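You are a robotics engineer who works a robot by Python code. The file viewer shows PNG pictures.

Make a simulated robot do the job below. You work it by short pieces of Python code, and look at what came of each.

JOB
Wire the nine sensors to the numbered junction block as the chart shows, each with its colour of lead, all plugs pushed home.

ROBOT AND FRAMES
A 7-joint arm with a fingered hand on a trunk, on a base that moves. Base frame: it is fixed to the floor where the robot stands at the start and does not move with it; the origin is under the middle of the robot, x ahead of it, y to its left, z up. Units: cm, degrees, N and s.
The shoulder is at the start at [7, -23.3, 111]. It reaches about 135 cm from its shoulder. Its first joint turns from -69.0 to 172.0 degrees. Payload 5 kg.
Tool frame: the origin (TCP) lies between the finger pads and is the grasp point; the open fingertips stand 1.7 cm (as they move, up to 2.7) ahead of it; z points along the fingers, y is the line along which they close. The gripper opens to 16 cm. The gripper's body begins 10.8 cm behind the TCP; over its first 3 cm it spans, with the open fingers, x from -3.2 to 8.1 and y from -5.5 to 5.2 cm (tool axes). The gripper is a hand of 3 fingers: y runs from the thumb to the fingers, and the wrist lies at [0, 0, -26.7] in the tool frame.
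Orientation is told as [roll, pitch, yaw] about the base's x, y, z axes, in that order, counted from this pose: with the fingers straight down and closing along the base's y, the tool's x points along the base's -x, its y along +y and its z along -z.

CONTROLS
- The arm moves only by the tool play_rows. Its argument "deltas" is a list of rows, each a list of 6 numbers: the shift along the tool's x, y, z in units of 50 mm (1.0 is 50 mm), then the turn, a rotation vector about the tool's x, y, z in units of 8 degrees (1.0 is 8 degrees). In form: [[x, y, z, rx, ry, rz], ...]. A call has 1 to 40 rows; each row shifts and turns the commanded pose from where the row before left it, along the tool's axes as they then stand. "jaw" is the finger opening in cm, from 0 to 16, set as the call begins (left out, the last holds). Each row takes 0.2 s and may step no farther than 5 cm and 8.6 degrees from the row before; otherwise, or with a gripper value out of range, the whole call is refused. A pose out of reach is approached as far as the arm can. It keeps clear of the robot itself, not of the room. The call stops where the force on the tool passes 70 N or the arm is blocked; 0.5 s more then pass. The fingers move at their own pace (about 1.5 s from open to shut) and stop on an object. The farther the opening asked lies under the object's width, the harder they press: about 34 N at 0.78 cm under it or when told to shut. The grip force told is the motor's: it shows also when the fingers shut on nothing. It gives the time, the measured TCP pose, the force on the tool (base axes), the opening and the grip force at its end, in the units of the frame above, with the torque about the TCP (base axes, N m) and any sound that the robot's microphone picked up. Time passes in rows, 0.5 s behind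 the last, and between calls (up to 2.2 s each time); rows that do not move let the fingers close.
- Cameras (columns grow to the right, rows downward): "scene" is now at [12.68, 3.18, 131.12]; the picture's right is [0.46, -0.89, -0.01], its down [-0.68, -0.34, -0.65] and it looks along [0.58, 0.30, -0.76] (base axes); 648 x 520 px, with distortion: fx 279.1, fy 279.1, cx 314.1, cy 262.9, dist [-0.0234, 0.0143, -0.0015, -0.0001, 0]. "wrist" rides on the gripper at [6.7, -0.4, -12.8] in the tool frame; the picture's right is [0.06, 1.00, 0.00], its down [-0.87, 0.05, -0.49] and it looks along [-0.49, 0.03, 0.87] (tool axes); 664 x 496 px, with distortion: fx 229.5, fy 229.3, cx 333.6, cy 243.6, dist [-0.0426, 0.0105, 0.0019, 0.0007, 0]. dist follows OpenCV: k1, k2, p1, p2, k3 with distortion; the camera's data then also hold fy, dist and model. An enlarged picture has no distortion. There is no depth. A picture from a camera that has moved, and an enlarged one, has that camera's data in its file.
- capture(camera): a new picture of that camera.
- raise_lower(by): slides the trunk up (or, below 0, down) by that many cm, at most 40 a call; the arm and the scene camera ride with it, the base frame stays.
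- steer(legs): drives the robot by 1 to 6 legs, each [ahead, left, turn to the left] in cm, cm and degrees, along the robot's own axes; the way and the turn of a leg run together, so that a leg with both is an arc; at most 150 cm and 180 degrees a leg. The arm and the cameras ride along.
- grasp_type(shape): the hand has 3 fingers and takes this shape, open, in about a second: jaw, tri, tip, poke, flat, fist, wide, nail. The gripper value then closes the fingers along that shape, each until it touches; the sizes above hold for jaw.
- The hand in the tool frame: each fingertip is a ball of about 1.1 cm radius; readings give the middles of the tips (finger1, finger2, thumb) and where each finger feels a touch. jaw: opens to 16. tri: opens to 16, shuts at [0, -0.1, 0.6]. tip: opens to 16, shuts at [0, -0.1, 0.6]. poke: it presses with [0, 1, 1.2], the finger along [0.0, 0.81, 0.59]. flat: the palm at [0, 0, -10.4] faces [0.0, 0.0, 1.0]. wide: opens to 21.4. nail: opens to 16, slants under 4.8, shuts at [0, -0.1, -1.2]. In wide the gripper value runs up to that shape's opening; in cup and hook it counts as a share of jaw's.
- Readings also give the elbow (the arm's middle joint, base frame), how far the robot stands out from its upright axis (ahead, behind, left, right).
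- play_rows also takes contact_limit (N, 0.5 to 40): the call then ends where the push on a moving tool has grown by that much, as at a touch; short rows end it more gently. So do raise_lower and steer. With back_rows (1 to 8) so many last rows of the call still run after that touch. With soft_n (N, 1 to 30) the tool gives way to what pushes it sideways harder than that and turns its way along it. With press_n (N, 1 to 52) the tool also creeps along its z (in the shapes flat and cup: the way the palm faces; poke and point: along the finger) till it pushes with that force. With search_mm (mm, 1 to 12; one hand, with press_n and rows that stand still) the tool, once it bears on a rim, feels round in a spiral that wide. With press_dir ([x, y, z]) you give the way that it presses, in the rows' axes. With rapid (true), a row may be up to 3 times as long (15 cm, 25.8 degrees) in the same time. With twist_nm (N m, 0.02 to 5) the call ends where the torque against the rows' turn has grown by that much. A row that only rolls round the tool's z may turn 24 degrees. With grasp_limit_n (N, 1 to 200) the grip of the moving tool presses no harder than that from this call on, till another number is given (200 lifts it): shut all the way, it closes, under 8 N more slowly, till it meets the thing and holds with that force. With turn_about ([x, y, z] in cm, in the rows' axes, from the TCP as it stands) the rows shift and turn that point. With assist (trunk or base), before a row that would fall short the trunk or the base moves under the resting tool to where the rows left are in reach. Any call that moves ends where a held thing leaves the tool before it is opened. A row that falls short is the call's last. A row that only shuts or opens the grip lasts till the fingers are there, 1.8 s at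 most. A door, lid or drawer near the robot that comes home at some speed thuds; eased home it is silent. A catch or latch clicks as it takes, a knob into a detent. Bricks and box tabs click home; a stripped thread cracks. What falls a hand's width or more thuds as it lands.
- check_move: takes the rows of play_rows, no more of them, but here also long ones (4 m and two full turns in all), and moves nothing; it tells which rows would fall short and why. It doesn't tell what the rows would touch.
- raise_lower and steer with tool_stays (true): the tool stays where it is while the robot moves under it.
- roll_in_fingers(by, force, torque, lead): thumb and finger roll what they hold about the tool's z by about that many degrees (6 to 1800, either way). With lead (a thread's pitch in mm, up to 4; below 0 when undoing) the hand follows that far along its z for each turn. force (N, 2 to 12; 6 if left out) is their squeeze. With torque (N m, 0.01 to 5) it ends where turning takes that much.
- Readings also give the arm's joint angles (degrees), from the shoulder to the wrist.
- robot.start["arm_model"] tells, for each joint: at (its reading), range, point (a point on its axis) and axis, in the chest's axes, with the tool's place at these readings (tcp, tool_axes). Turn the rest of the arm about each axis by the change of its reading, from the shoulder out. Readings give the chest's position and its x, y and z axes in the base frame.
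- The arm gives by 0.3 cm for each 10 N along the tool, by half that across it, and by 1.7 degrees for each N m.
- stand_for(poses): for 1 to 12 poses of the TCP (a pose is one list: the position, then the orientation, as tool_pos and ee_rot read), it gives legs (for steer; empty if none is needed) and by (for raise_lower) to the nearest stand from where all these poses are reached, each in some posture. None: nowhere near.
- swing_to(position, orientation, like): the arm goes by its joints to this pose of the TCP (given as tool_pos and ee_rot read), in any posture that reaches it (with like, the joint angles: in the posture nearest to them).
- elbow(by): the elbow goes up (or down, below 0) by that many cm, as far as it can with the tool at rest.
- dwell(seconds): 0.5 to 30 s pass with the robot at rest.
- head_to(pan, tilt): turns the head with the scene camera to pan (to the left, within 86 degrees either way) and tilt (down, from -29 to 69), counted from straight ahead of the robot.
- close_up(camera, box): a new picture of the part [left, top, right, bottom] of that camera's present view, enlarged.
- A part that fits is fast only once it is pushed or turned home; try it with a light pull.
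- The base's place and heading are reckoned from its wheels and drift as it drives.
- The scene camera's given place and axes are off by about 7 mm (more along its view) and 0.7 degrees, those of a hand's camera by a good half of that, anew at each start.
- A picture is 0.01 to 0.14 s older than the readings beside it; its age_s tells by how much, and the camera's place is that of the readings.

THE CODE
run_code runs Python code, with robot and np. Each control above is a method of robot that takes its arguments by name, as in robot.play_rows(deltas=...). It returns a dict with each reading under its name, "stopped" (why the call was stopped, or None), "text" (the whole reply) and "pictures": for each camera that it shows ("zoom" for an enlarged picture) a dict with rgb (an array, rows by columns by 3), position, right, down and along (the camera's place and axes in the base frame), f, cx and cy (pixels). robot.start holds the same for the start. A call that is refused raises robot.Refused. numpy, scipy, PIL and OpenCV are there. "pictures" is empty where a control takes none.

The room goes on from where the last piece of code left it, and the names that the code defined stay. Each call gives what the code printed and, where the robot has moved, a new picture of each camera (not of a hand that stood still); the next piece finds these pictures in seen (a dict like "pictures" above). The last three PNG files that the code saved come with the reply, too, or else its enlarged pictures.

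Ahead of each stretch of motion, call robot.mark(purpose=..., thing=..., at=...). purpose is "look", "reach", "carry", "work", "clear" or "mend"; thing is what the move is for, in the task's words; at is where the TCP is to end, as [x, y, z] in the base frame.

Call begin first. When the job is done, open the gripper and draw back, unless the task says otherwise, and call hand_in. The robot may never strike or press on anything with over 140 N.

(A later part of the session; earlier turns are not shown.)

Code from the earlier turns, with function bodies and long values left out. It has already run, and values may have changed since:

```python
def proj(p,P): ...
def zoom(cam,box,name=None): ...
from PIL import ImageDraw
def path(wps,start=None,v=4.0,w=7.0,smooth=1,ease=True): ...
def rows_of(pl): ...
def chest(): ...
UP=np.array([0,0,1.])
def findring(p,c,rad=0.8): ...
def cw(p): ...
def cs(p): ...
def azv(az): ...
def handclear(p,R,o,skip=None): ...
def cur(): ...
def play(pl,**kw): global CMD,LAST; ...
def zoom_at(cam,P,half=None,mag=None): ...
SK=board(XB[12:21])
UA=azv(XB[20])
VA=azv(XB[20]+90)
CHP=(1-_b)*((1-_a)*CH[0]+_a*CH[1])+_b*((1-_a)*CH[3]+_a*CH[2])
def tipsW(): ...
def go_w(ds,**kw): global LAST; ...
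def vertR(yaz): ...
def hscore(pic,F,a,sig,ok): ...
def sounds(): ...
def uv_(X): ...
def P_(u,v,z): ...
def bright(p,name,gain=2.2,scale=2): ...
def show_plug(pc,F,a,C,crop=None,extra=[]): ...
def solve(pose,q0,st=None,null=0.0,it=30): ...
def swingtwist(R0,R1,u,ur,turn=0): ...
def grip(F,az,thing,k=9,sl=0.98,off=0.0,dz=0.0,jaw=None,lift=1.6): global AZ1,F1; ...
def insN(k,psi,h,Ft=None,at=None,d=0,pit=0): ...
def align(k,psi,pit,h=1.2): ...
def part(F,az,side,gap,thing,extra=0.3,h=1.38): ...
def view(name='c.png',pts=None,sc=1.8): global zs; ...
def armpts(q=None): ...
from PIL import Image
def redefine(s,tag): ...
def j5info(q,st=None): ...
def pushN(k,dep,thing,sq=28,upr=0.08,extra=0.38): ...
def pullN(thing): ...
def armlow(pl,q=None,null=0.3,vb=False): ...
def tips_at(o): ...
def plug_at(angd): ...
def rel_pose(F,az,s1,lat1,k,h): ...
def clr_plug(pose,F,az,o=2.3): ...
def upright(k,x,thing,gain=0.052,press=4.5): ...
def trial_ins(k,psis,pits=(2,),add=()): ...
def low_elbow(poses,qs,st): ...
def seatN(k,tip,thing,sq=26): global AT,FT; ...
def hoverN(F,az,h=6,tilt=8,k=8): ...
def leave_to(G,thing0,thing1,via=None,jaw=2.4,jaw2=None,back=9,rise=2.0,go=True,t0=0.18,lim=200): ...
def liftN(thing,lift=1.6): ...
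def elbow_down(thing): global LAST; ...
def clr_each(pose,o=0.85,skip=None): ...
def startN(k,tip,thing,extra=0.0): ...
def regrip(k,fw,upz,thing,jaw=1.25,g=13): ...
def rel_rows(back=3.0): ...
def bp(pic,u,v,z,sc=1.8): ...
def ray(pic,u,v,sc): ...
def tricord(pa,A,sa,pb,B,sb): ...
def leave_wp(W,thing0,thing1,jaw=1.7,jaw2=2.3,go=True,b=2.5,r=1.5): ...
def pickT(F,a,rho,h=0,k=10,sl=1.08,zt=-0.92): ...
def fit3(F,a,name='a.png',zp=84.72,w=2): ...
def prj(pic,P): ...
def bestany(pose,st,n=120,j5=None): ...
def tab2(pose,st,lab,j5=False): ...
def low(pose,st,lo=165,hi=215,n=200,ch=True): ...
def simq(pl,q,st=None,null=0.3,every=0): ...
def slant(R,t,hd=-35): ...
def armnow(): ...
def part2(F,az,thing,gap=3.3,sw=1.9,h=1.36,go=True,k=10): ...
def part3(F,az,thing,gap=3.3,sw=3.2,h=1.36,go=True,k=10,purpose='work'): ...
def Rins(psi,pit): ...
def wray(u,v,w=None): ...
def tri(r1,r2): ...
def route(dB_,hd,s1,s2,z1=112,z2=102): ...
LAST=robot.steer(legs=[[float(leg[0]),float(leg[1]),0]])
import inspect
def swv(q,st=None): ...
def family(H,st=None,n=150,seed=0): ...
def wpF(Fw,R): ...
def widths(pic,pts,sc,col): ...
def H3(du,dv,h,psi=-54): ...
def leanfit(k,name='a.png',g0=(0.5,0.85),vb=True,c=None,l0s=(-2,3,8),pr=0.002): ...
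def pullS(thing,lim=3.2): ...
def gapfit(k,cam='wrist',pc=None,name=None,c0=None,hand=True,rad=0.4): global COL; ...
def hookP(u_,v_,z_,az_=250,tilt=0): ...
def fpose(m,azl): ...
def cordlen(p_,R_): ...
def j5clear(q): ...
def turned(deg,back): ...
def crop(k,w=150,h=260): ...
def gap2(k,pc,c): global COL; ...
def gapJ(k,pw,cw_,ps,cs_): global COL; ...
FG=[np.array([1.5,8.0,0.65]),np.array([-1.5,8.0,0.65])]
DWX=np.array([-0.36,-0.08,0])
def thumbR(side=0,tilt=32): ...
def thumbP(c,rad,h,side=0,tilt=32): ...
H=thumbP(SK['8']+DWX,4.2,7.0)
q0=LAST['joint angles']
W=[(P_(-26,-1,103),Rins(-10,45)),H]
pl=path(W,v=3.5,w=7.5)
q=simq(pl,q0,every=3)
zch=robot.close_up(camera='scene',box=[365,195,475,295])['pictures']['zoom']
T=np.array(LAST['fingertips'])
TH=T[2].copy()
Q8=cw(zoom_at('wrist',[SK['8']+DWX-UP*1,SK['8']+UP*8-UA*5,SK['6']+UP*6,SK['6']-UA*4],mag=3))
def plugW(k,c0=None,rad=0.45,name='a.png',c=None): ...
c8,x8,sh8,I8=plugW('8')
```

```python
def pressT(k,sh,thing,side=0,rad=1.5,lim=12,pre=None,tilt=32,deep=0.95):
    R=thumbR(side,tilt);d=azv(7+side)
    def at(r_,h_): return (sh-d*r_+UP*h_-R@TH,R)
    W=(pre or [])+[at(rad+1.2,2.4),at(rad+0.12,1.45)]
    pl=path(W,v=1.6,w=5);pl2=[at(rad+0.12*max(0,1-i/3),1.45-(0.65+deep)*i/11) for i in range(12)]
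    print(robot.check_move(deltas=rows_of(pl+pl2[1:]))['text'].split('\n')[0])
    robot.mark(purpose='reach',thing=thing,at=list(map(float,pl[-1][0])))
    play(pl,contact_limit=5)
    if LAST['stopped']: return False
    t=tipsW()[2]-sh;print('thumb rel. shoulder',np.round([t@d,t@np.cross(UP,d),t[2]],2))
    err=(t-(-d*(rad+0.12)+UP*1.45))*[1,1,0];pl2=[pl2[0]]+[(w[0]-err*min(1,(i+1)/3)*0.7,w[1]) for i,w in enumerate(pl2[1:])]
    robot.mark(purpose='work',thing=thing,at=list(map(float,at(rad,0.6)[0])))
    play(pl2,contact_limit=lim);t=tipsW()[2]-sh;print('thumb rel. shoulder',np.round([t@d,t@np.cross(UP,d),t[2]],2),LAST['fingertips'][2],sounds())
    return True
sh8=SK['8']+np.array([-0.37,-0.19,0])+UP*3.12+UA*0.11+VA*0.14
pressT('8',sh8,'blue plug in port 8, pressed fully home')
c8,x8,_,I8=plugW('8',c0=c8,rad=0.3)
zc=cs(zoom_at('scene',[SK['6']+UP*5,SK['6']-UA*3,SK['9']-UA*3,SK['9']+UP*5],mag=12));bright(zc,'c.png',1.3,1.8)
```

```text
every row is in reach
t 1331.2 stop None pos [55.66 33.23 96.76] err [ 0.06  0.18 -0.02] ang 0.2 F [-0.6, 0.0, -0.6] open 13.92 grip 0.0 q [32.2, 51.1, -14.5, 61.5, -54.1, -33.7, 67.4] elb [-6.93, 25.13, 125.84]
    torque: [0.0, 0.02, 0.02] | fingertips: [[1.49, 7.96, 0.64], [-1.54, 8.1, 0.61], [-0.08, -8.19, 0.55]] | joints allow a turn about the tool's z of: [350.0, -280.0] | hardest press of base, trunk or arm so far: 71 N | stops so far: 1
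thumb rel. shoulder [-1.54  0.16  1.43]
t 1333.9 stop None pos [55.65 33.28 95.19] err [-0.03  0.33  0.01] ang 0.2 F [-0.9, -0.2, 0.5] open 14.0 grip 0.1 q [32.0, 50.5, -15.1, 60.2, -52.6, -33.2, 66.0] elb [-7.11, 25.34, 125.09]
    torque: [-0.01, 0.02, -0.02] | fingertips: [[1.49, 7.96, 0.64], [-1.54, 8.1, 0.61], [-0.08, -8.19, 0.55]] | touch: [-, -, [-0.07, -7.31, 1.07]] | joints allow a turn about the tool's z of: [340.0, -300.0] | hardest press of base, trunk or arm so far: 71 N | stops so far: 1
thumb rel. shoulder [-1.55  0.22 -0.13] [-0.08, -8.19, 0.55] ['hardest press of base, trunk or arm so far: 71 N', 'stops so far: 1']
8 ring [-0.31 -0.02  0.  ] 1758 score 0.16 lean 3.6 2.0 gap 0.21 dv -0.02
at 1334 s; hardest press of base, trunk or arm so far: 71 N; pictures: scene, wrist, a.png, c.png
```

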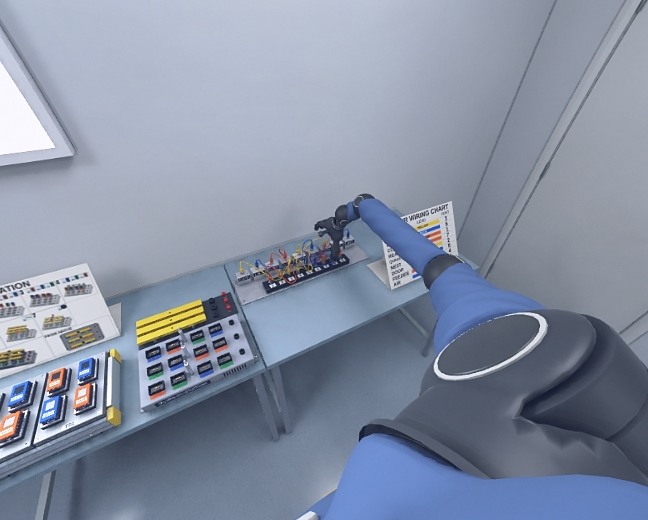

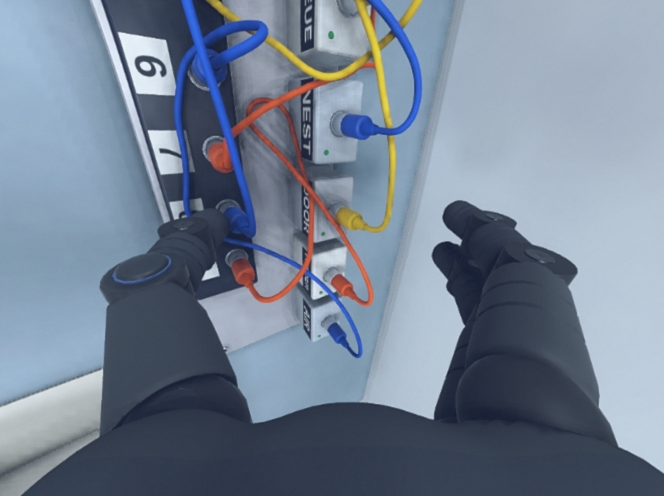

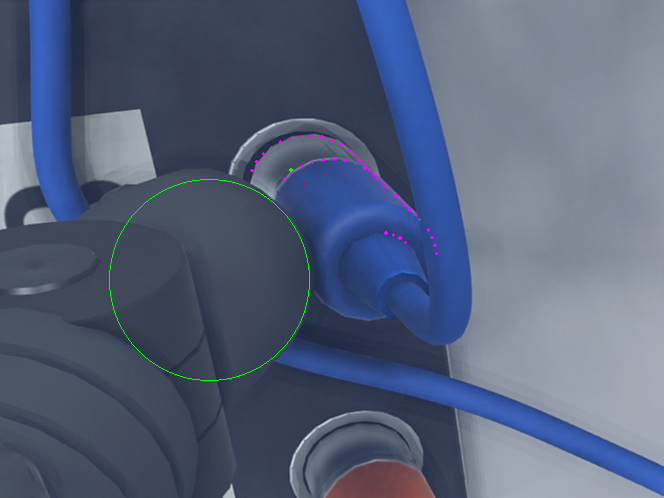

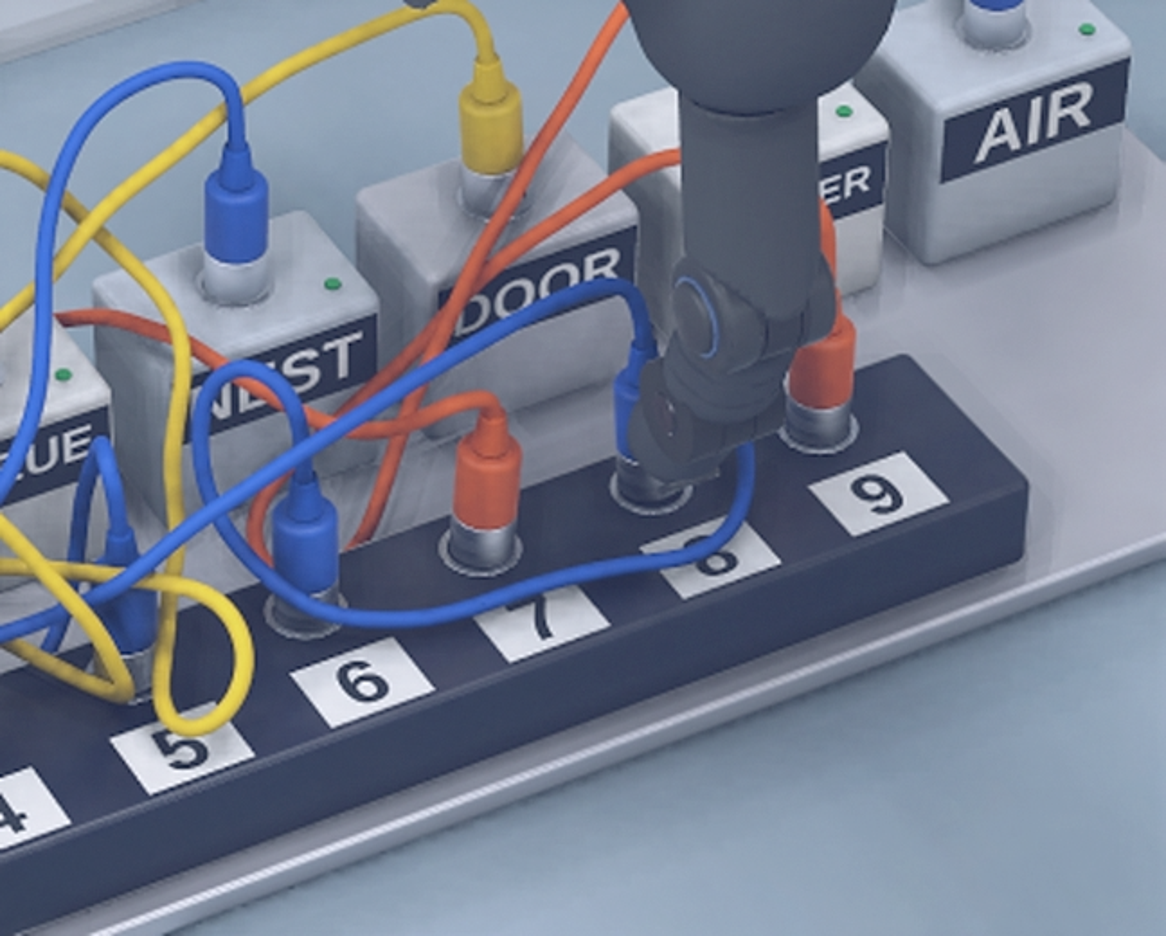

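```python
def pressHere(sh,thing,rad=1.12,lim=12,side=0,up0=True,htop=1.25,hend=-0.15):
    p,R=cur();d=azv(7+side);t=tipsW()[2];tg=sh-d*rad;lat=(tg-t)*[1,1,0];h0=t[2]-sh[2];rows=[]
    if up0:
        u_=htop-h0;rows+=[UP*u_*0.35,UP*u_*0.4,UP*u_*0.25+lat*0.3,lat*0.4];lat=lat*0.3;h0=htop
    n=int(np.ceil((h0-hend)/0.13));rows+=[-UP*(h0-hend)/n+(lat/3 if i<3 else 0) for i in range(n)]
    robot.mark(purpose='work',thing=thing,at=list(map(float,p+(tg-t)*[1,1,0]+UP*(sh[2]+0.6-t[2]))))
    go_w(rows,contact_limit=lim);t=tipsW()[2]-sh
    tc=LAST.get('touch');nrm=None
    if tc and tc[2] is not None: nrm=cur()[1]@(np.array(tc[2])-LAST['fingertips'][2]);nrm=np.round([nrm@d,nrm@np.cross(UP,d),nrm[2]],2)
    print('thumb rel. shoulder',np.round([t@d,t@np.cross(UP,d),t[2]],2),'F',LAST['ft_force'],'contact',nrm,LAST['fingertips'][2],sounds())
sh8=c8+UP*3.12+UA*0.11+VA*0.14
pressHere(sh8,'blue plug in port 8, pressed fully home')
c8,x8,_,I8=plugW('8',c0=c8,rad=0.3)
zc=cs(zoom_at('scene',[SK['6']+UP*5,SK['6']-UA*3,SK['9']-UA*3,SK['9']+UP*5],mag=12));bright(zc,'c.png',1.3,1.8)
```

```text
thumb rel. shoulder [-1.37 -0.03 -0.11] F [-3.5, -0.4, 1.6] contact [ 0.95 -0.08 -0.11] [-0.04, -8.3, 0.49] ['hardest press of base, trunk or arm so far: 71 N', 'stops so far: 1']
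8 ring [-0.35 -0.09  0.  ] 1611 score 0.18 lean 7.6 2.5 gap 0.43 dv 0.04
at 1337 s; hardest press of base, trunk or arm so far: 71 N; pictures: scene, wrist, a.png, c.png
```

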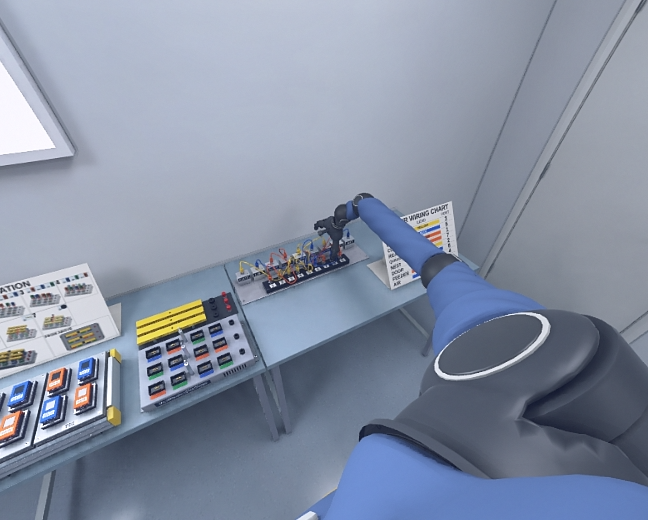

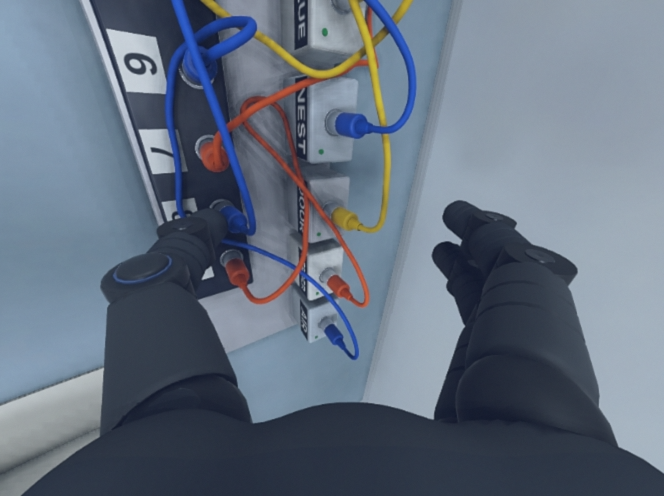

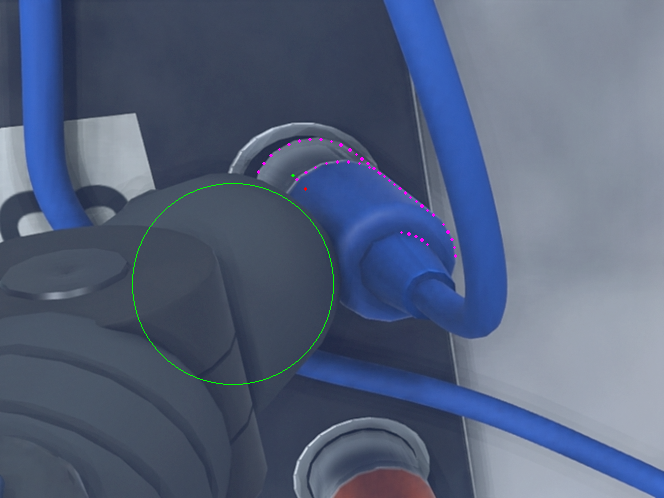

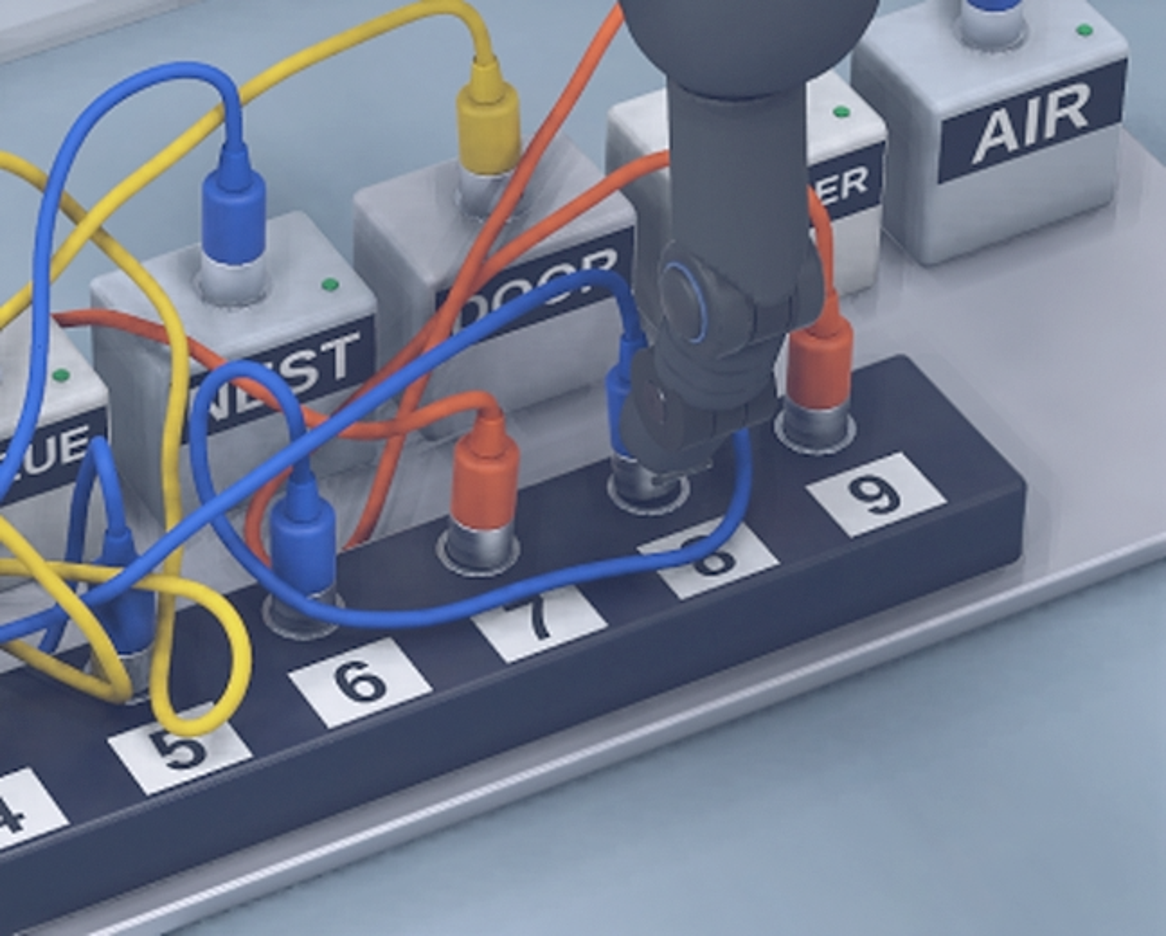

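```python
RV=vertR(7)
def chuck(c,h,side=0):
    R=vertR(7+side);return np.array(c)+UP*h-R@np.array([0,0.33,-1.25]),R
p,R=cur()
Hc=chuck(c8,9.0)
W=[(p-UA*0.9+UP*0.5,R),(p-UA*1.5+UP*3.5,R),(Hc[0]+UP*5.5+UA*1.5,thumbR(0,14)),(Hc[0]+UP*2.0,RV),Hc]
pl=path(W,v=2.2,w=5);q=simq(pl,LAST['joint angles'],every=3)
for p_,R_ in pl: print([(uv_(p_+R_@t).tolist(),round(float((p_+R_@t)[2]),1)) for t in [TH,FG[0],np.array([0,-2.3,-1.3]),np.array([1.5,2.2,-1.2])]])
for k,h in (('8',2.2),('7',2.2),('5',2.2),('DOOR',2.2),('QUEUE',2.2)):
    Hk=chuck(SK[k]+DWX,h);q=simq(path([Hk],start=pl[-1],v=2),q);print('   ',k,clr_each(Hk,2.3,skip=k),handclear(*Hk,2.3,skip=k))
```

```text
0 [56. 33. 95.] [ 34.  50. -16.  57. -52. -33.  65.] sw 125 elb [ -6.  26. 125.] [49.6, 17.9, 17.1, 16.8] e0.0
   3 [54. 33. 99.] [ 34.  52. -15.  61. -60. -35.  70.] sw 126 elb [ -6.  25. 127.] [50.2, 21.2, 19.7, 17.1] e0.0
   6 [ 52.  33. 100.] [ 46.  50. -21.  50. -76. -38.  75.] sw 129 elb [ -0.  28. 131.] [48.5, 24.7, 22.7, 17.9] e0.0
   9 [51. 32. 98.] [ 61.  45. -33.  27. -81. -39.  70.] sw 128 elb [  6.  35. 137.] [48.3, 24.7, 23.1, 18.4] e0.0
   11 [50. 32. 95.] [ 65.  41. -34.  15. -78. -41.  62.] sw 129 elb [  8.  38. 138.] [49.3, 22.8, 21.9, 18.5] e0.0
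margin 3(j5) chart 16.7 err 0.0 q [ 65.  41. -34.  15. -78. -41.  62.] sw 129
[([-10.0, -13.4], 90.4), ([3.8, -11.9], 98.8), ([-6.0, -13.3], 95.1), ([-2.1, -11.9], 97.4)]
[([-10.8, -13.4], 91.3), ([3.0, -11.9], 99.7), ([-6.8, -13.3], 95.9), ([-2.9, -11.9], 98.2)]
[([-11.4, -13.4], 92.8), ([2.5, -11.9], 101.0), ([-7.3, -13.3], 97.4), ([-3.4, -11.9], 99.6)]
[([-12.2, -13.4], 94.3), ([2.1, -11.9], 102.0), ([-7.9, -13.4], 98.7), ([-3.9, -11.9], 100.8)]
[([-13.1, -13.5], 95.5), ([1.6, -12.0], 102.2), ([-8.6, -13.4], 99.6), ([-4.5, -11.9], 101.4)]
[([-14.2, -13.5], 96.6), ([1.0, -12.0], 102.1), ([-9.3, -13.5], 100.3), ([-5.1, -12.0], 101.8)]
[([-15.2, -13.6], 97.4), ([0.4, -12.0], 101.8), ([-10.0, -13.5], 100.8), ([-5.6, -12.0], 102.0)]
[([-16.0, -13.6], 97.7), ([-0.1, -12.0], 100.8), ([-10.6, -13.5], 100.6), ([-6.1, -12.0], 101.4)]
[([-16.6, -13.6], 97.3), ([-0.5, -12.1], 99.2), ([-11.0, -13.5], 99.9), ([-6.5, -12.0], 100.3)]
[([-17.1, -13.6], 96.7), ([-1.0, -12.1], 97.4), ([-11.3, -13.5], 98.8), ([-6.8, -12.0], 98.9)]
[([-17.4, -13.6], 95.7), ([-1.2, -12.1], 95.7), ([-11.5, -13.5], 97.6), ([-7.0, -12.0], 97.5)]
[([-17.5, -13.6], 94.6), ([-1.3, -12.1], 94.5), ([-11.6, -13.5], 96.5), ([-7.1, -12.0], 96.4)]
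margin 6(j5) chart 15.1 err 0.0 q [ 59.  38. -11.  11. -62. -57.  43.] sw 148
    8 {'DOOR': [1.66, 1.07, 1.07]} {'table': 4.54, 'wall': 18.79, 'sens': 0.89, 'block': 1.14, 'chart': 14.12, 'plugs': 1.07}
margin 8(j5) chart 16.9 err 0.0 q [ 52.  36.  -3.  23. -68. -65.  50.] sw 155
    7 {'NEST': [1.55, 0.94, 0.92]} {'table': 4.54, 'wall': 18.79, 'sens': 0.89, 'block': 1.14, 'chart': 17.94, 'plugs': 0.92}
margin 9(j5) chart 18.0 err 0.0 q [ 45.  27.  15.  37. -69. -83.  52.] sw 172
    5 {'QUEUE': [1.8, 1.23, 1.25]} {'table': 4.54, 'wall': 18.79, 'sens': 0.89, 'block': 1.14, 'chart': 26.05, 'plugs': 1.23}
margin 0(j4) chart 16.2 err 4.1 q [ 53.  29.  19.  25.  -1. -83. -20.] sw 179
    DOOR {} {'table': 7.15, 'wall': 10.48, 'sens': 1.22, 'block': 4.32, 'chart': 18.76, 'plugs': 1.71}
margin 18(j6) chart 18.5 err 0.0 q [ 52.  21.  16.  31.   1. -86. -14.] sw 180
    QUEUE {} {'table': 7.15, 'wall': 10.48, 'sens': 1.22, 'block': 4.32, 'chart': 29.6, 'plugs': 1.67}
at 1337 s; hardest press of base, trunk or arm so far: 71 N; pictures: none, as the robot has not moved
```

```python
cp,ca=chest();hd=np.degrees(np.arctan2(ca[1,0],ca[0,0]));b0=cp-ca@[0.8,-0.8,0];st0=np.array([b0[0],b0[1],hd,cp[2]-110.9]);print(st0)
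Pm=(p-UA*1.5+UP*3.5,R)
def simbase(st1,pose,q):
    for s in np.linspace(0,1,12)[1:]:
        q,e=solve(pose,q,st=st0+(st1-st0)*s,null=0.3,it=9)
    return q
qm,e=solve(Pm,LAST['joint angles'])
for nm,d in (('trunk -15',[0,0,0,-15]),('trunk -25',[0,0,0,-25]),('ahead 12',[12*np.cos(np.radians(hd)),12*np.sin(np.radians(hd)),0,0]),('toward 14',[13.5,-3.7,0,0])):
    st1=st0+d;q=simbase(st1,Pm,qm);print(nm,q.round(0))
    pl_=path(W[2:],start=Pm,v=2.2,w=5);q=simq(pl_,q,st=st1);last=pl_[-1]
    for k in ('8','7','DOOR','QUEUE'):
        Hk=chuck(SK[k]+DWX,2.2);Hh=chuck(SK[k]+DWX,9.5);pk=path([Hh,Hk,Hh],start=last,v=2);q=simq(pk,q,st=st1);last=pk[-1]
```

```text
[-57.13  77.58  19.65  43.41]
trunk -15 [ 41.  59. -19.  69. -69. -33.  83.]
margin 0(j5) chart 17.0 err 2.9 q [ 84.  51. -92.  37. -83.   3.  89.] sw 84
margin 2(j5) chart 18.5 err 0.0 q [  94.   50. -117.   43.  -75.   20.   97.] sw 65
margin 10(j5) chart 18.6 err 0.0 q [  96.   50. -120.   50.  -73.   20.  104.] sw 64
margin 0(j3) chart 22.4 err 17.7 q [  91.   32. -147.   17.  -53.   65.  110.] sw 33
margin 0(j3) chart 24.0 err 17.7 q [  94.   33. -131.   29.  -72.   36.  103.] sw 50
trunk -25 [ 53.  63. -28.  71. -76. -29.  91.]
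margin 0(j5) chart 17.0 err 3.2 q [ 101.   51. -117.   44.  -82.   19.   95.] sw 69
margin 4(j5) chart 18.5 err 0.0 q [ 106.   50. -129.   47.  -77.   26.   99.] sw 60
margin 7(j5) chart 18.6 err 0.0 q [ 107.   49. -129.   52.  -76.   24.  105.] sw 62
margin 0(j3) chart 22.4 err 26.0 q [ 101.   32. -147.   22.  -60.   68.  105.] sw 38
margin 0(j3) chart 24.0 err 26.0 q [ 102.   32. -138.   31.  -76.   41.  102.] sw 47
ahead 12 [ 12.  62.  -8.  81. -55. -28.  82.]
margin 1(j5) chart 17.0 err 0.0 q [ 54.  61. -58.  57. -80. -13.  92.] sw 96
margin 5(j5) chart 18.5 err 0.0 q [ 68.  64. -84.  60. -73.  -1.  98.] sw 80
margin 12(j5) chart 18.6 err 0.0 q [ 76.  63. -98.  66. -68.   3. 106.] sw 74
margin 15(j5) chart 22.4 err 0.0 q [  81.   53. -109.   42.  -68.   16.   96.] sw 66
margin 16(j5) chart 24.0 err 0.0 q [  84.   52. -109.   58.  -68.    9.  111.] sw 69
toward 14 [ 12.  60. -10.  89. -57. -34.  89.]
margin 1(j5) chart 17.0 err 0.0 q [ 55.  62. -63.  68. -80. -12. 104.] sw 93
margin 6(j5) chart 18.5 err 0.0 q [ 70.  64. -88.  71. -72.  -3. 109.] sw 79
margin 13(j5) chart 18.6 err 0.0 q [  77.   62. -100.   75.  -68.   -0.  116.] sw 74
margin 16(j5) chart 22.4 err 0.0 q [  83.   55. -108.   55.  -68.   10.  106.] sw 69
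margin 16(j5) chart 24.0 err 0.0 q [  85.   50. -109.   65.  -68.    6.  120.] sw 70
at 1337 s; hardest press of base, trunk or arm so far: 71 N; pictures: none, as the robot has not moved
```

```python
def chuck(c,h,side=0,tilt=5):
    R=thumbR(side,tilt) if tilt else vertR(7+side);return np.array(c)+UP*h-R@np.array([0,0.33,-1.25]),R
Hc=chuck(sh8-UP*3.12,8.6)
W=[(p-UA*0.9+UP*0.5,R),(p-UA*1.5+UP*3.2,R),(Hc[0]+UP*3.4+UA*1.0,thumbR(0,16)),Hc]
pl=path(W,v=2.2,w=4.5);pd=path([chuck(sh8-UP*3.12,2.2)],start=pl[-1],v=1)
q=simq(pl+pd[1:],LAST['joint angles'],every=3)
print(robot.check_move(deltas=rows_of(pl+pd[1:]))['text'])
for p_,R_ in pl: print([(uv_(p_+R_@t).tolist(),round(float((p_+R_@t)[2]),1)) for t in [np.array([0,-2.3,-1.3]),np.array([1.5,2.2,-1.2]),np.array([1.5,6.4,-5.7])]])
```

```text
0 [56. 33. 95.] [ 34.  50. -16.  57. -52. -33.  65.] sw 125 elb [ -6.  26. 125.] [49.6, 17.9, 17.1, 16.8] e0.0
   3 [54. 33. 98.] [ 34.  52. -15.  61. -60. -35.  70.] sw 126 elb [ -6.  25. 127.] [50.1, 20.9, 19.5, 17.0] e0.0
   6 [52. 33. 98.] [ 45.  50. -21.  50. -74. -38.  74.] sw 128 elb [ -1.  28. 130.] [48.5, 22.6, 21.1, 17.5] e0.0
   9 [50. 33. 95.] [ 56.  45. -29.  30. -78. -40.  69.] sw 128 elb [  5.  34. 134.] [47.7, 21.8, 20.8, 18.1] e0.0
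   12 [50. 33. 92.] [ 56.  44. -30.  28. -75. -38.  67.] sw 127 elb [  5.  34. 134.] [47.6, 20.0, 19.4, 18.0] e0.0
   15 [50. 33. 90.] [ 56.  43. -31.  24. -72. -38.  63.] sw 127 elb [  5.  36. 133.] [47.5, 17.9, 17.6, 17.9] e0.0
   17 [50. 33. 88.] [ 56.  42. -30.  22. -70. -38.  60.] sw 128 elb [  5.  36. 133.] [47.5, 16.8, 16.7, 17.8] e0.0
margin 6(j5) chart 16.7 err 0.0 q [ 56.  42. -30.  22. -70. -38.  60.] sw 128
every row is in reach
fingertips at the last pose, as now bent (base frame): [[58.3, 35.0, 88.3], [58.8, 32.0, 88.4], [42.4, 31.5, 86.9]]
[([-6.0, -13.3], 95.1), ([-2.1, -11.9], 97.4), ([-0.9, -11.8], 103.4)]
[([-6.8, -13.3], 96.0), ([-2.9, -11.9], 98.3), ([-1.7, -11.8], 104.3)]
[([-7.4, -13.3], 97.3), ([-3.5, -11.9], 99.5), ([-2.2, -11.8], 105.6)]
[([-8.1, -13.3], 98.2), ([-4.1, -11.9], 100.3), ([-2.6, -11.8], 106.2)]
[([-9.0, -13.3], 98.5), ([-4.8, -11.9], 100.3), ([-2.8, -11.8], 106.1)]
[([-9.8, -13.3], 98.6), ([-5.5, -11.8], 100.1), ([-3.1, -11.8], 105.7)]
[([-10.5, -13.3], 98.4), ([-6.1, -11.8], 99.5), ([-3.3, -11.8], 105.0)]
[([-10.9, -13.3], 97.5), ([-6.5, -11.8], 98.3), ([-3.3, -11.8], 103.6)]
[([-11.2, -13.3], 96.5), ([-6.8, -11.8], 97.0), ([-3.2, -11.8], 102.1)]
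[([-11.4, -13.3], 95.8), ([-6.9, -11.8], 96.1), ([-3.1, -11.8], 101.0)]
at 1337 s; hardest press of base, trunk or arm so far: 71 N; pictures: scene, wrist
```

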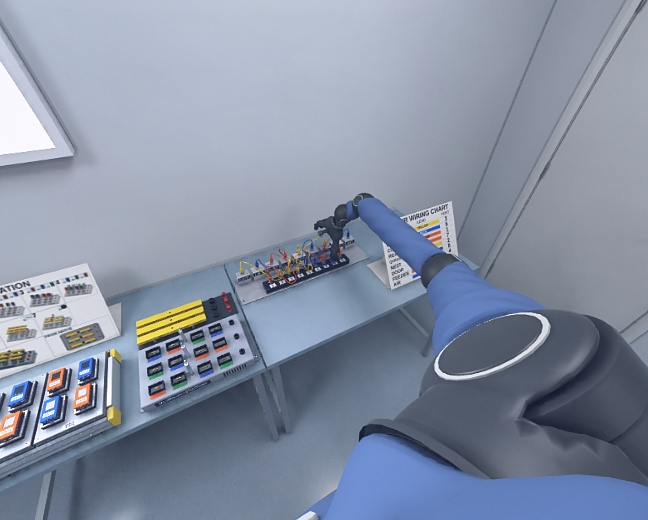

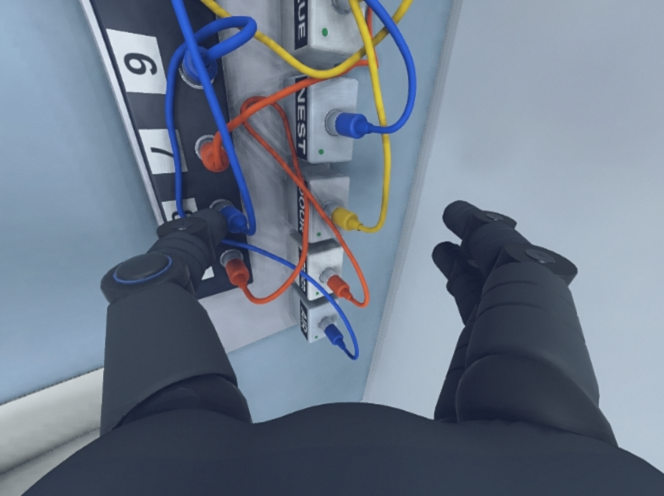

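```python
thing='blue plug in port 8, pressed fully home'
robot.mark(purpose='reach',thing=thing,at=list(map(float,Hc[0])))
play(pl[:4]);play(pl[3:],jaw=2.5)
c8,x8,sh8,I8=plugW('8',c0=c8,rad=0.35)
Q8=cw(zoom('wrist',[215,120,455,300]));bright(Q8,'b.png',1.3,1.7)
zc=cs(zoom_at('scene',[SK['6']+UP*5,SK['6']-UA*3,SK['9']-UA*3,SK['9']+UP*5],mag=12));bright(zc,'c.png',1.3,1.8)
```

```text
t 1338.3 stop None pos [53.99 33.12 97.99] err [ 0.03  0.19 -0.19] ang 0.8 F [-0.1, 0.1, -0.1] open 14.02 grip 0.0 q [32.9, 51.7, -13.5, 62.5, -60.0, -35.4, 70.9] elb [-6.88, 24.9, 126.36]
    torque: [-0.02, -0.02, 0.03] | fingertips: [[1.49, 7.96, 0.64], [-1.54, 8.1, 0.61], [0.05, -8.18, 0.49]] | joints allow a turn about the tool's z of: [350.0, -270.0] | hardest press of base, trunk or arm so far: 71 N | stops so far: 1
t 1340.0 stop None pos [50.73 32.5  94.7 ] err [ 0.27 -0.01 -0.03] ang 0.4 F [-0.5, -1.3, 0.5] open 4.56 grip 0.0 q [53.8, 44.7, -22.5, 32.3, -79.2, -44.0, 68.3] elb [3.43, 33.69, 132.87]
    torque: [0.09, -0.02, 0.02] | fingertips: [[1.47, 2.65, -1.26], [-1.57, 2.59, -1.16], [0.05, -3.85, -0.8]] | joints allow a turn about the tool's z of: [340.0, -260.0] | hardest press of base, trunk or arm so far: 71 N | stops so far: 1
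8 ring [-0.19 -0.14  0.  ] 2192 score 0.46 lean 3.7 1.6 gap 0.25 dv 0.03
at 1340 s; hardest press of base, trunk or arm so far: 71 N; pictures: scene, wrist, a.png, b.png, c.png
```

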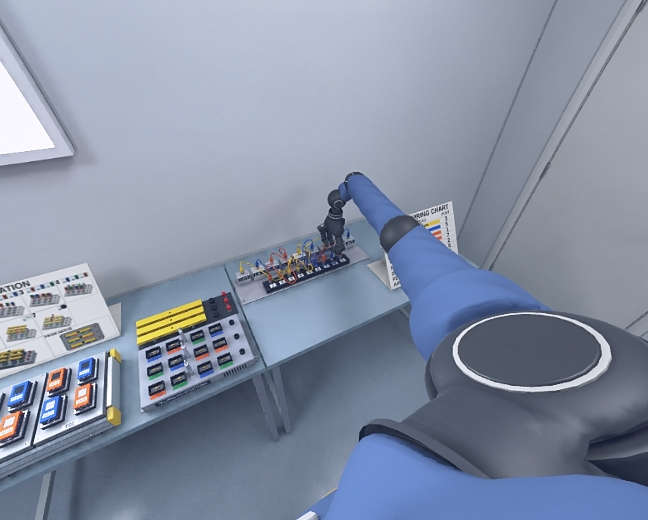

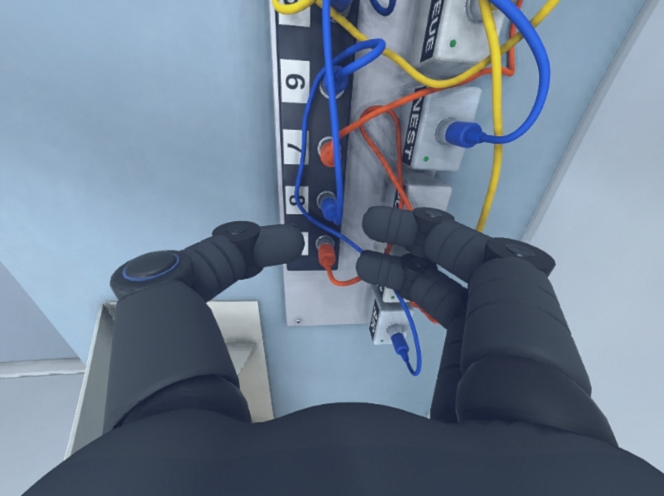

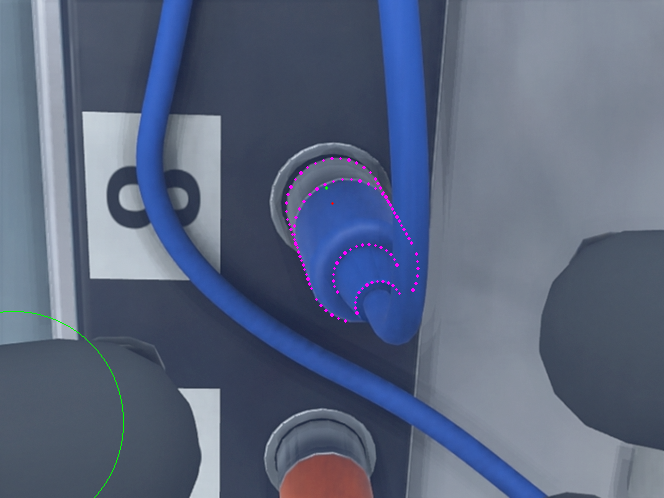

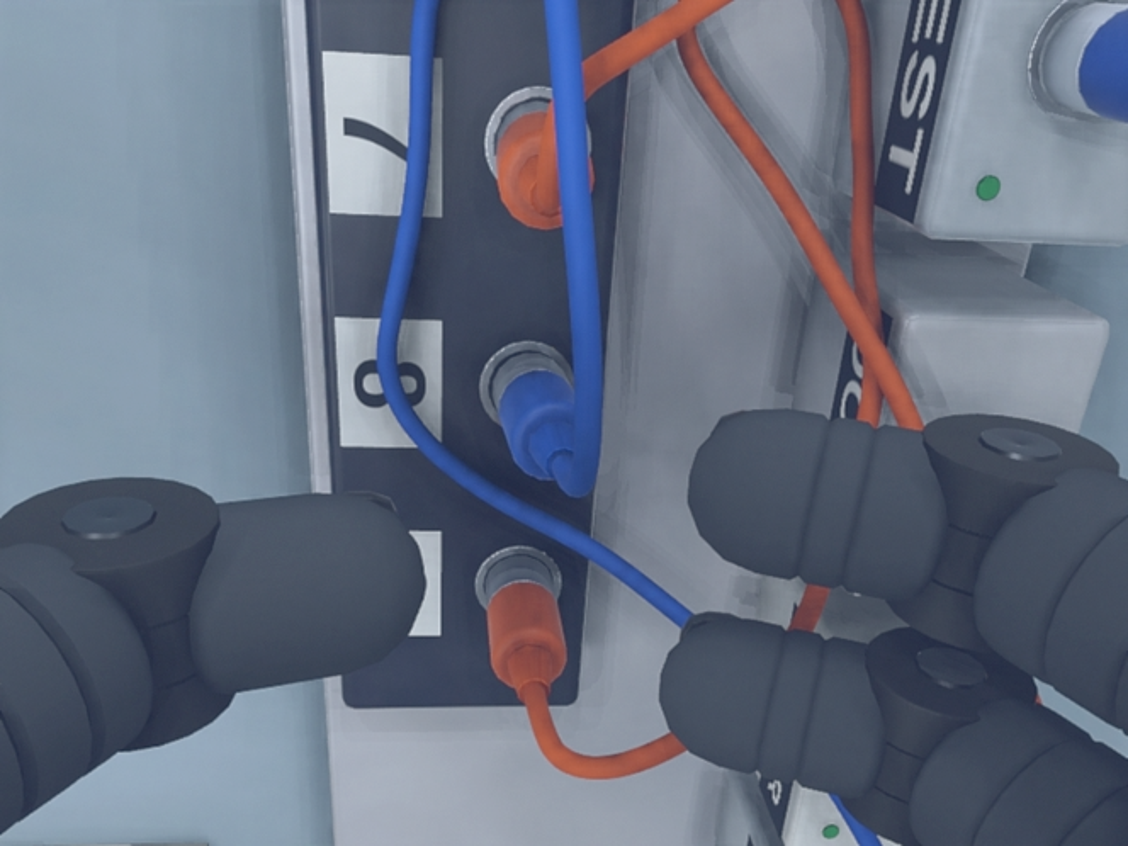

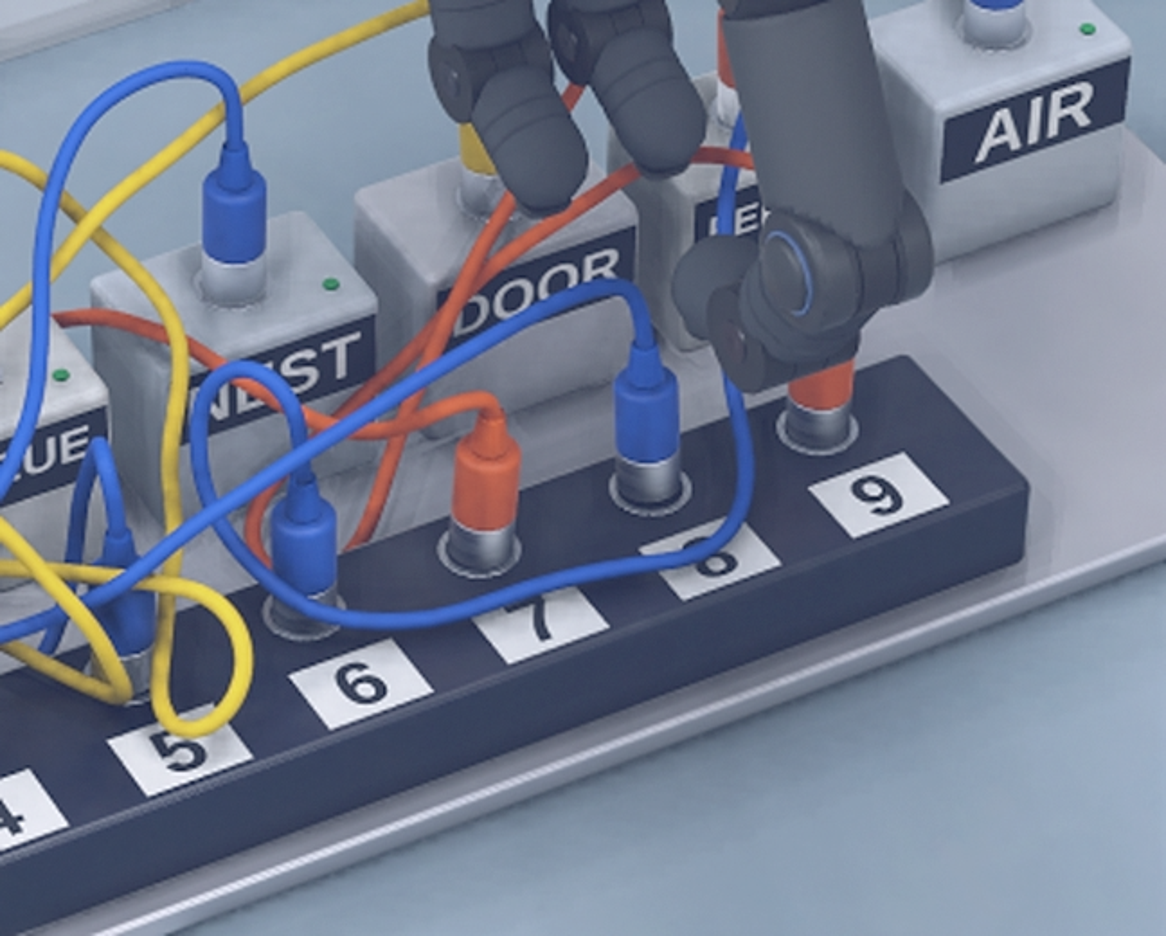

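```python
Hd=chuck(c8+UA*0.08,2.25)
pl=path([chuck(c8+UA*0.2,6.5),chuck(c8+UA*0.15,3.5),Hd],v=0.9,w=3)
play(pl,contact_limit=6,jaw=2.4)
def chk(c):
    print([(np.round([(t-c)@UA,(t-c)@VA,(t-c)[2]],2).tolist()) for t in tipsW()])
c8b,x8,sh8,I8=plugW('8',c0=c8,rad=0.3);chk(c8b)
Q8=cw(zoom('wrist',[235,160,435,310]));bright(Q8,'b.png',1.3,1.7)
zc=cs(zoom_at('scene',[SK['6']+UP*5,SK['6']-UA*3,SK['9']-UA*3,SK['9']+UP*5],mag=12));bright(zc,'c.png',1.3,1.8)
```

```text
t 1343.9 stop None pos [50.4 32.2 88.3] err [-0.17 -0.04 -0.08] ang 0.3 F [0.0, -0.4, -0.2] open 2.41 grip 0.1 q [52.8, 42.7, -24.3, 26.5, -71.2, -41.8, 61.1] elb [3.65, 35.72, 131.72]
    torque: [-0.04, 0.0, 0.01] | fingertips: [[1.52, 2.27, -1.08], [-1.53, 2.3, -1.21], [0.02, -2.59, -1.3]] | joints allow a turn about the tool's z of: [330.0, -290.0] | hardest press of base, trunk or arm so far: 71 N | stops so far: 1
8 ring [-0.32 -0.11  0.  ] 4941 score 0.55 lean 4.5 1.4 gap -0.01 dv -0.08
[[1.98, 1.45, 2.19], [1.99, -1.6, 2.31], [-2.88, -0.04, 1.96]]
at 1344 s; hardest press of base, trunk or arm so far: 71 N; pictures: scene, wrist, a.png, b.png, c.png
```

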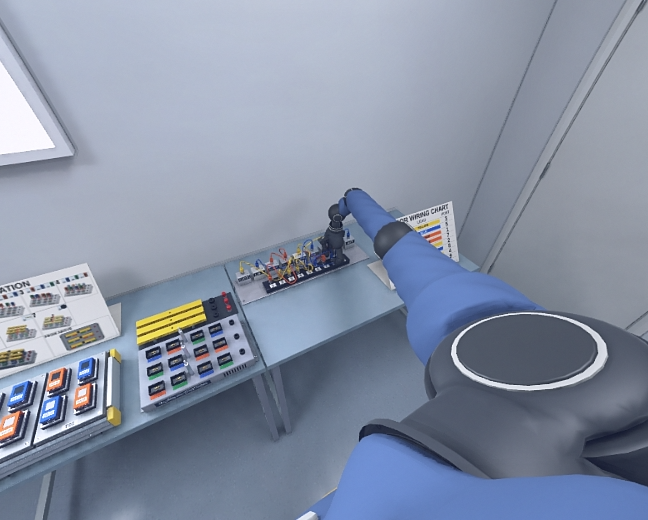

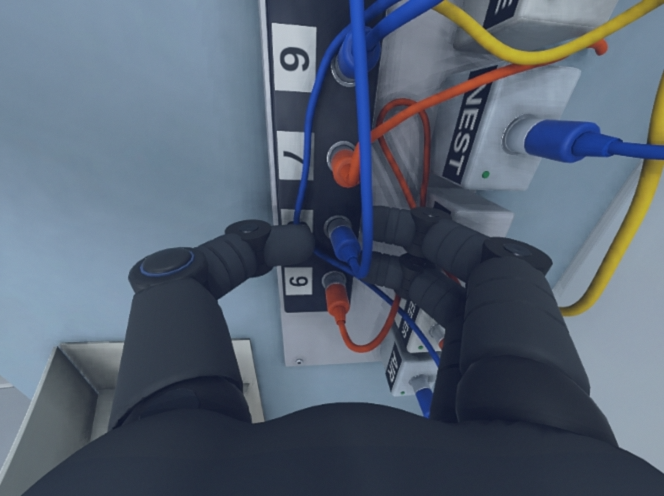

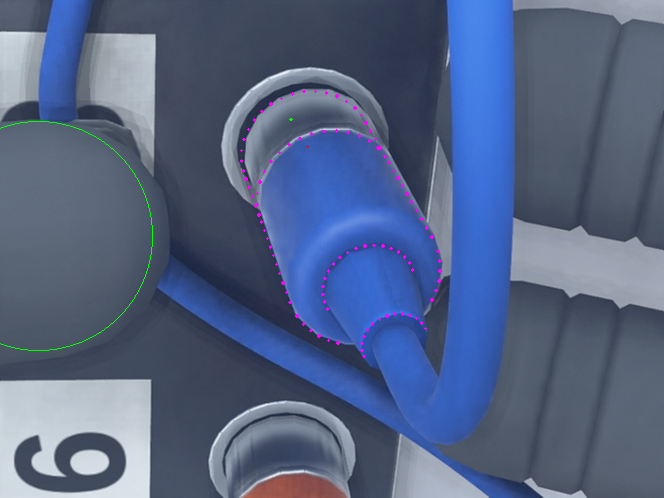

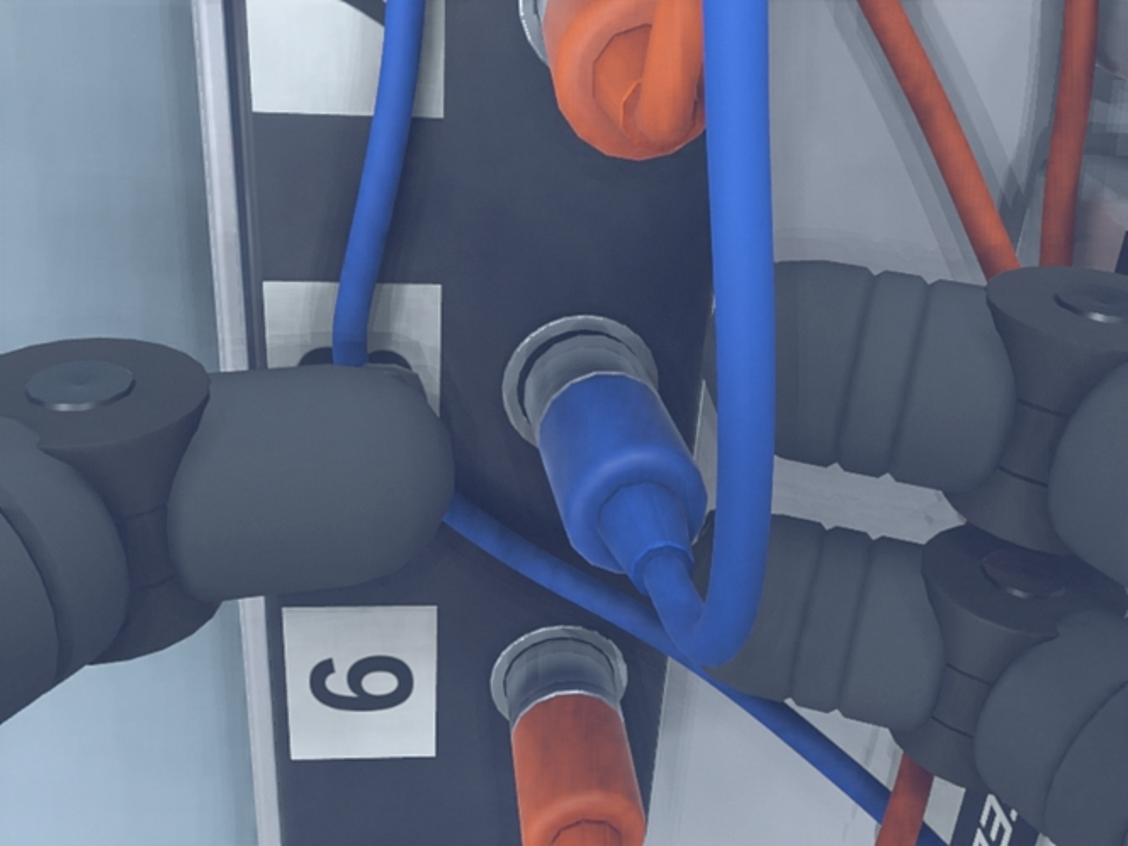

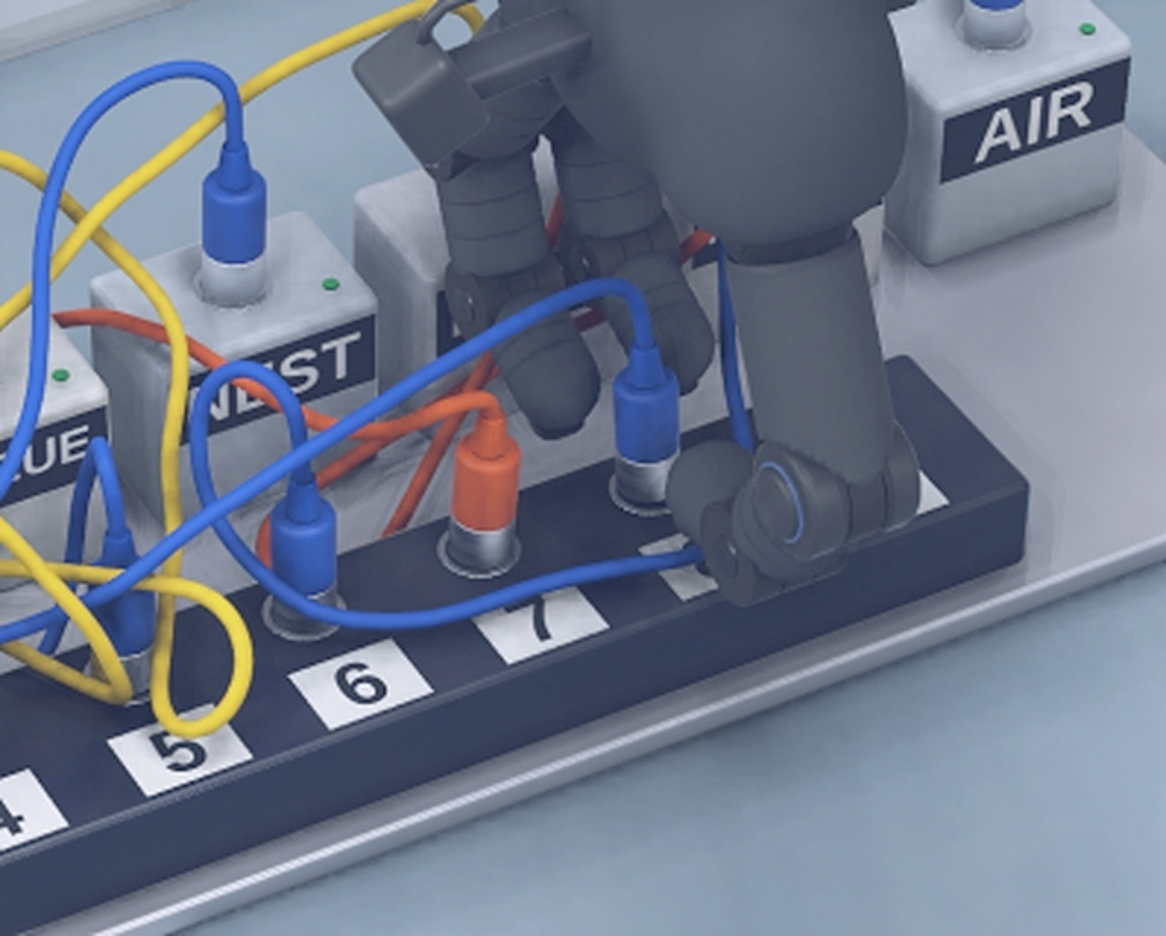

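```python
def chuckpress(thing,g=15,lim=11,n=8):
    p,R=cur();robot.mark(purpose='work',thing=thing,at=list(map(float,p-UP*0.2)))
    go_w([0*UP],jaw=0,grasp_limit_n=g);print('closed',LAST['opening'],LAST['grip_force'],LAST['ft_force'],LAST['fingertips'],LAST.get('touch'))
    t=LAST.get('touch')
    if not t or t[2] is None or (t[0] is None and t[1] is None): return False
    p1=cur()[0];go_w([-UP*0.1]*n+[0*UP],contact_limit=lim);print('pressed',cur()[0]-p1,LAST['ft_force'],LAST.get('mean force'),LAST['opening'],LAST.get('touch'),sounds());return True
chuckpress(thing)
Q8=cw(zoom('wrist',[275,190,395,280]));bright(Q8,'b.png',1.3,1.7)
zc=cs(zoom_at('scene',[SK['6']+UP*5,SK['6']-UA*3,SK['9']-UA*3,SK['9']+UP*5],mag=12));bright(zc,'c.png',1.3,1.8)
```

```text
closed 0.16 15.4 [-1.1, -1.5, -0.8] [[1.51, 1.25, -1.21], [-1.44, 0.59, -1.27], [-0.01, -1.43, -1.26]] [[0.66, 0.8, -1.23], [-0.61, 0.62, -1.2], [0.1, -0.39, -1.23]]
pressed [-0.14 -0.23 -0.4 ] [-2.7, 0.8, 0.4] None 0.0 [[0.77, 0.81, -1.31], [-0.75, 0.47, -1.57], [0.02, -0.2, -0.9]] ['hardest press of base, trunk or arm so far: 71 N', 'stops so far: 1', "stopped in row 9: the force on the tool changed by as much as was asked; the commanded pose now lies on the row's line, as far along as the tool got"]
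at 1348 s; hardest press of base, trunk or arm so far: 71 N; pictures: scene, wrist, b.png, c.png
```

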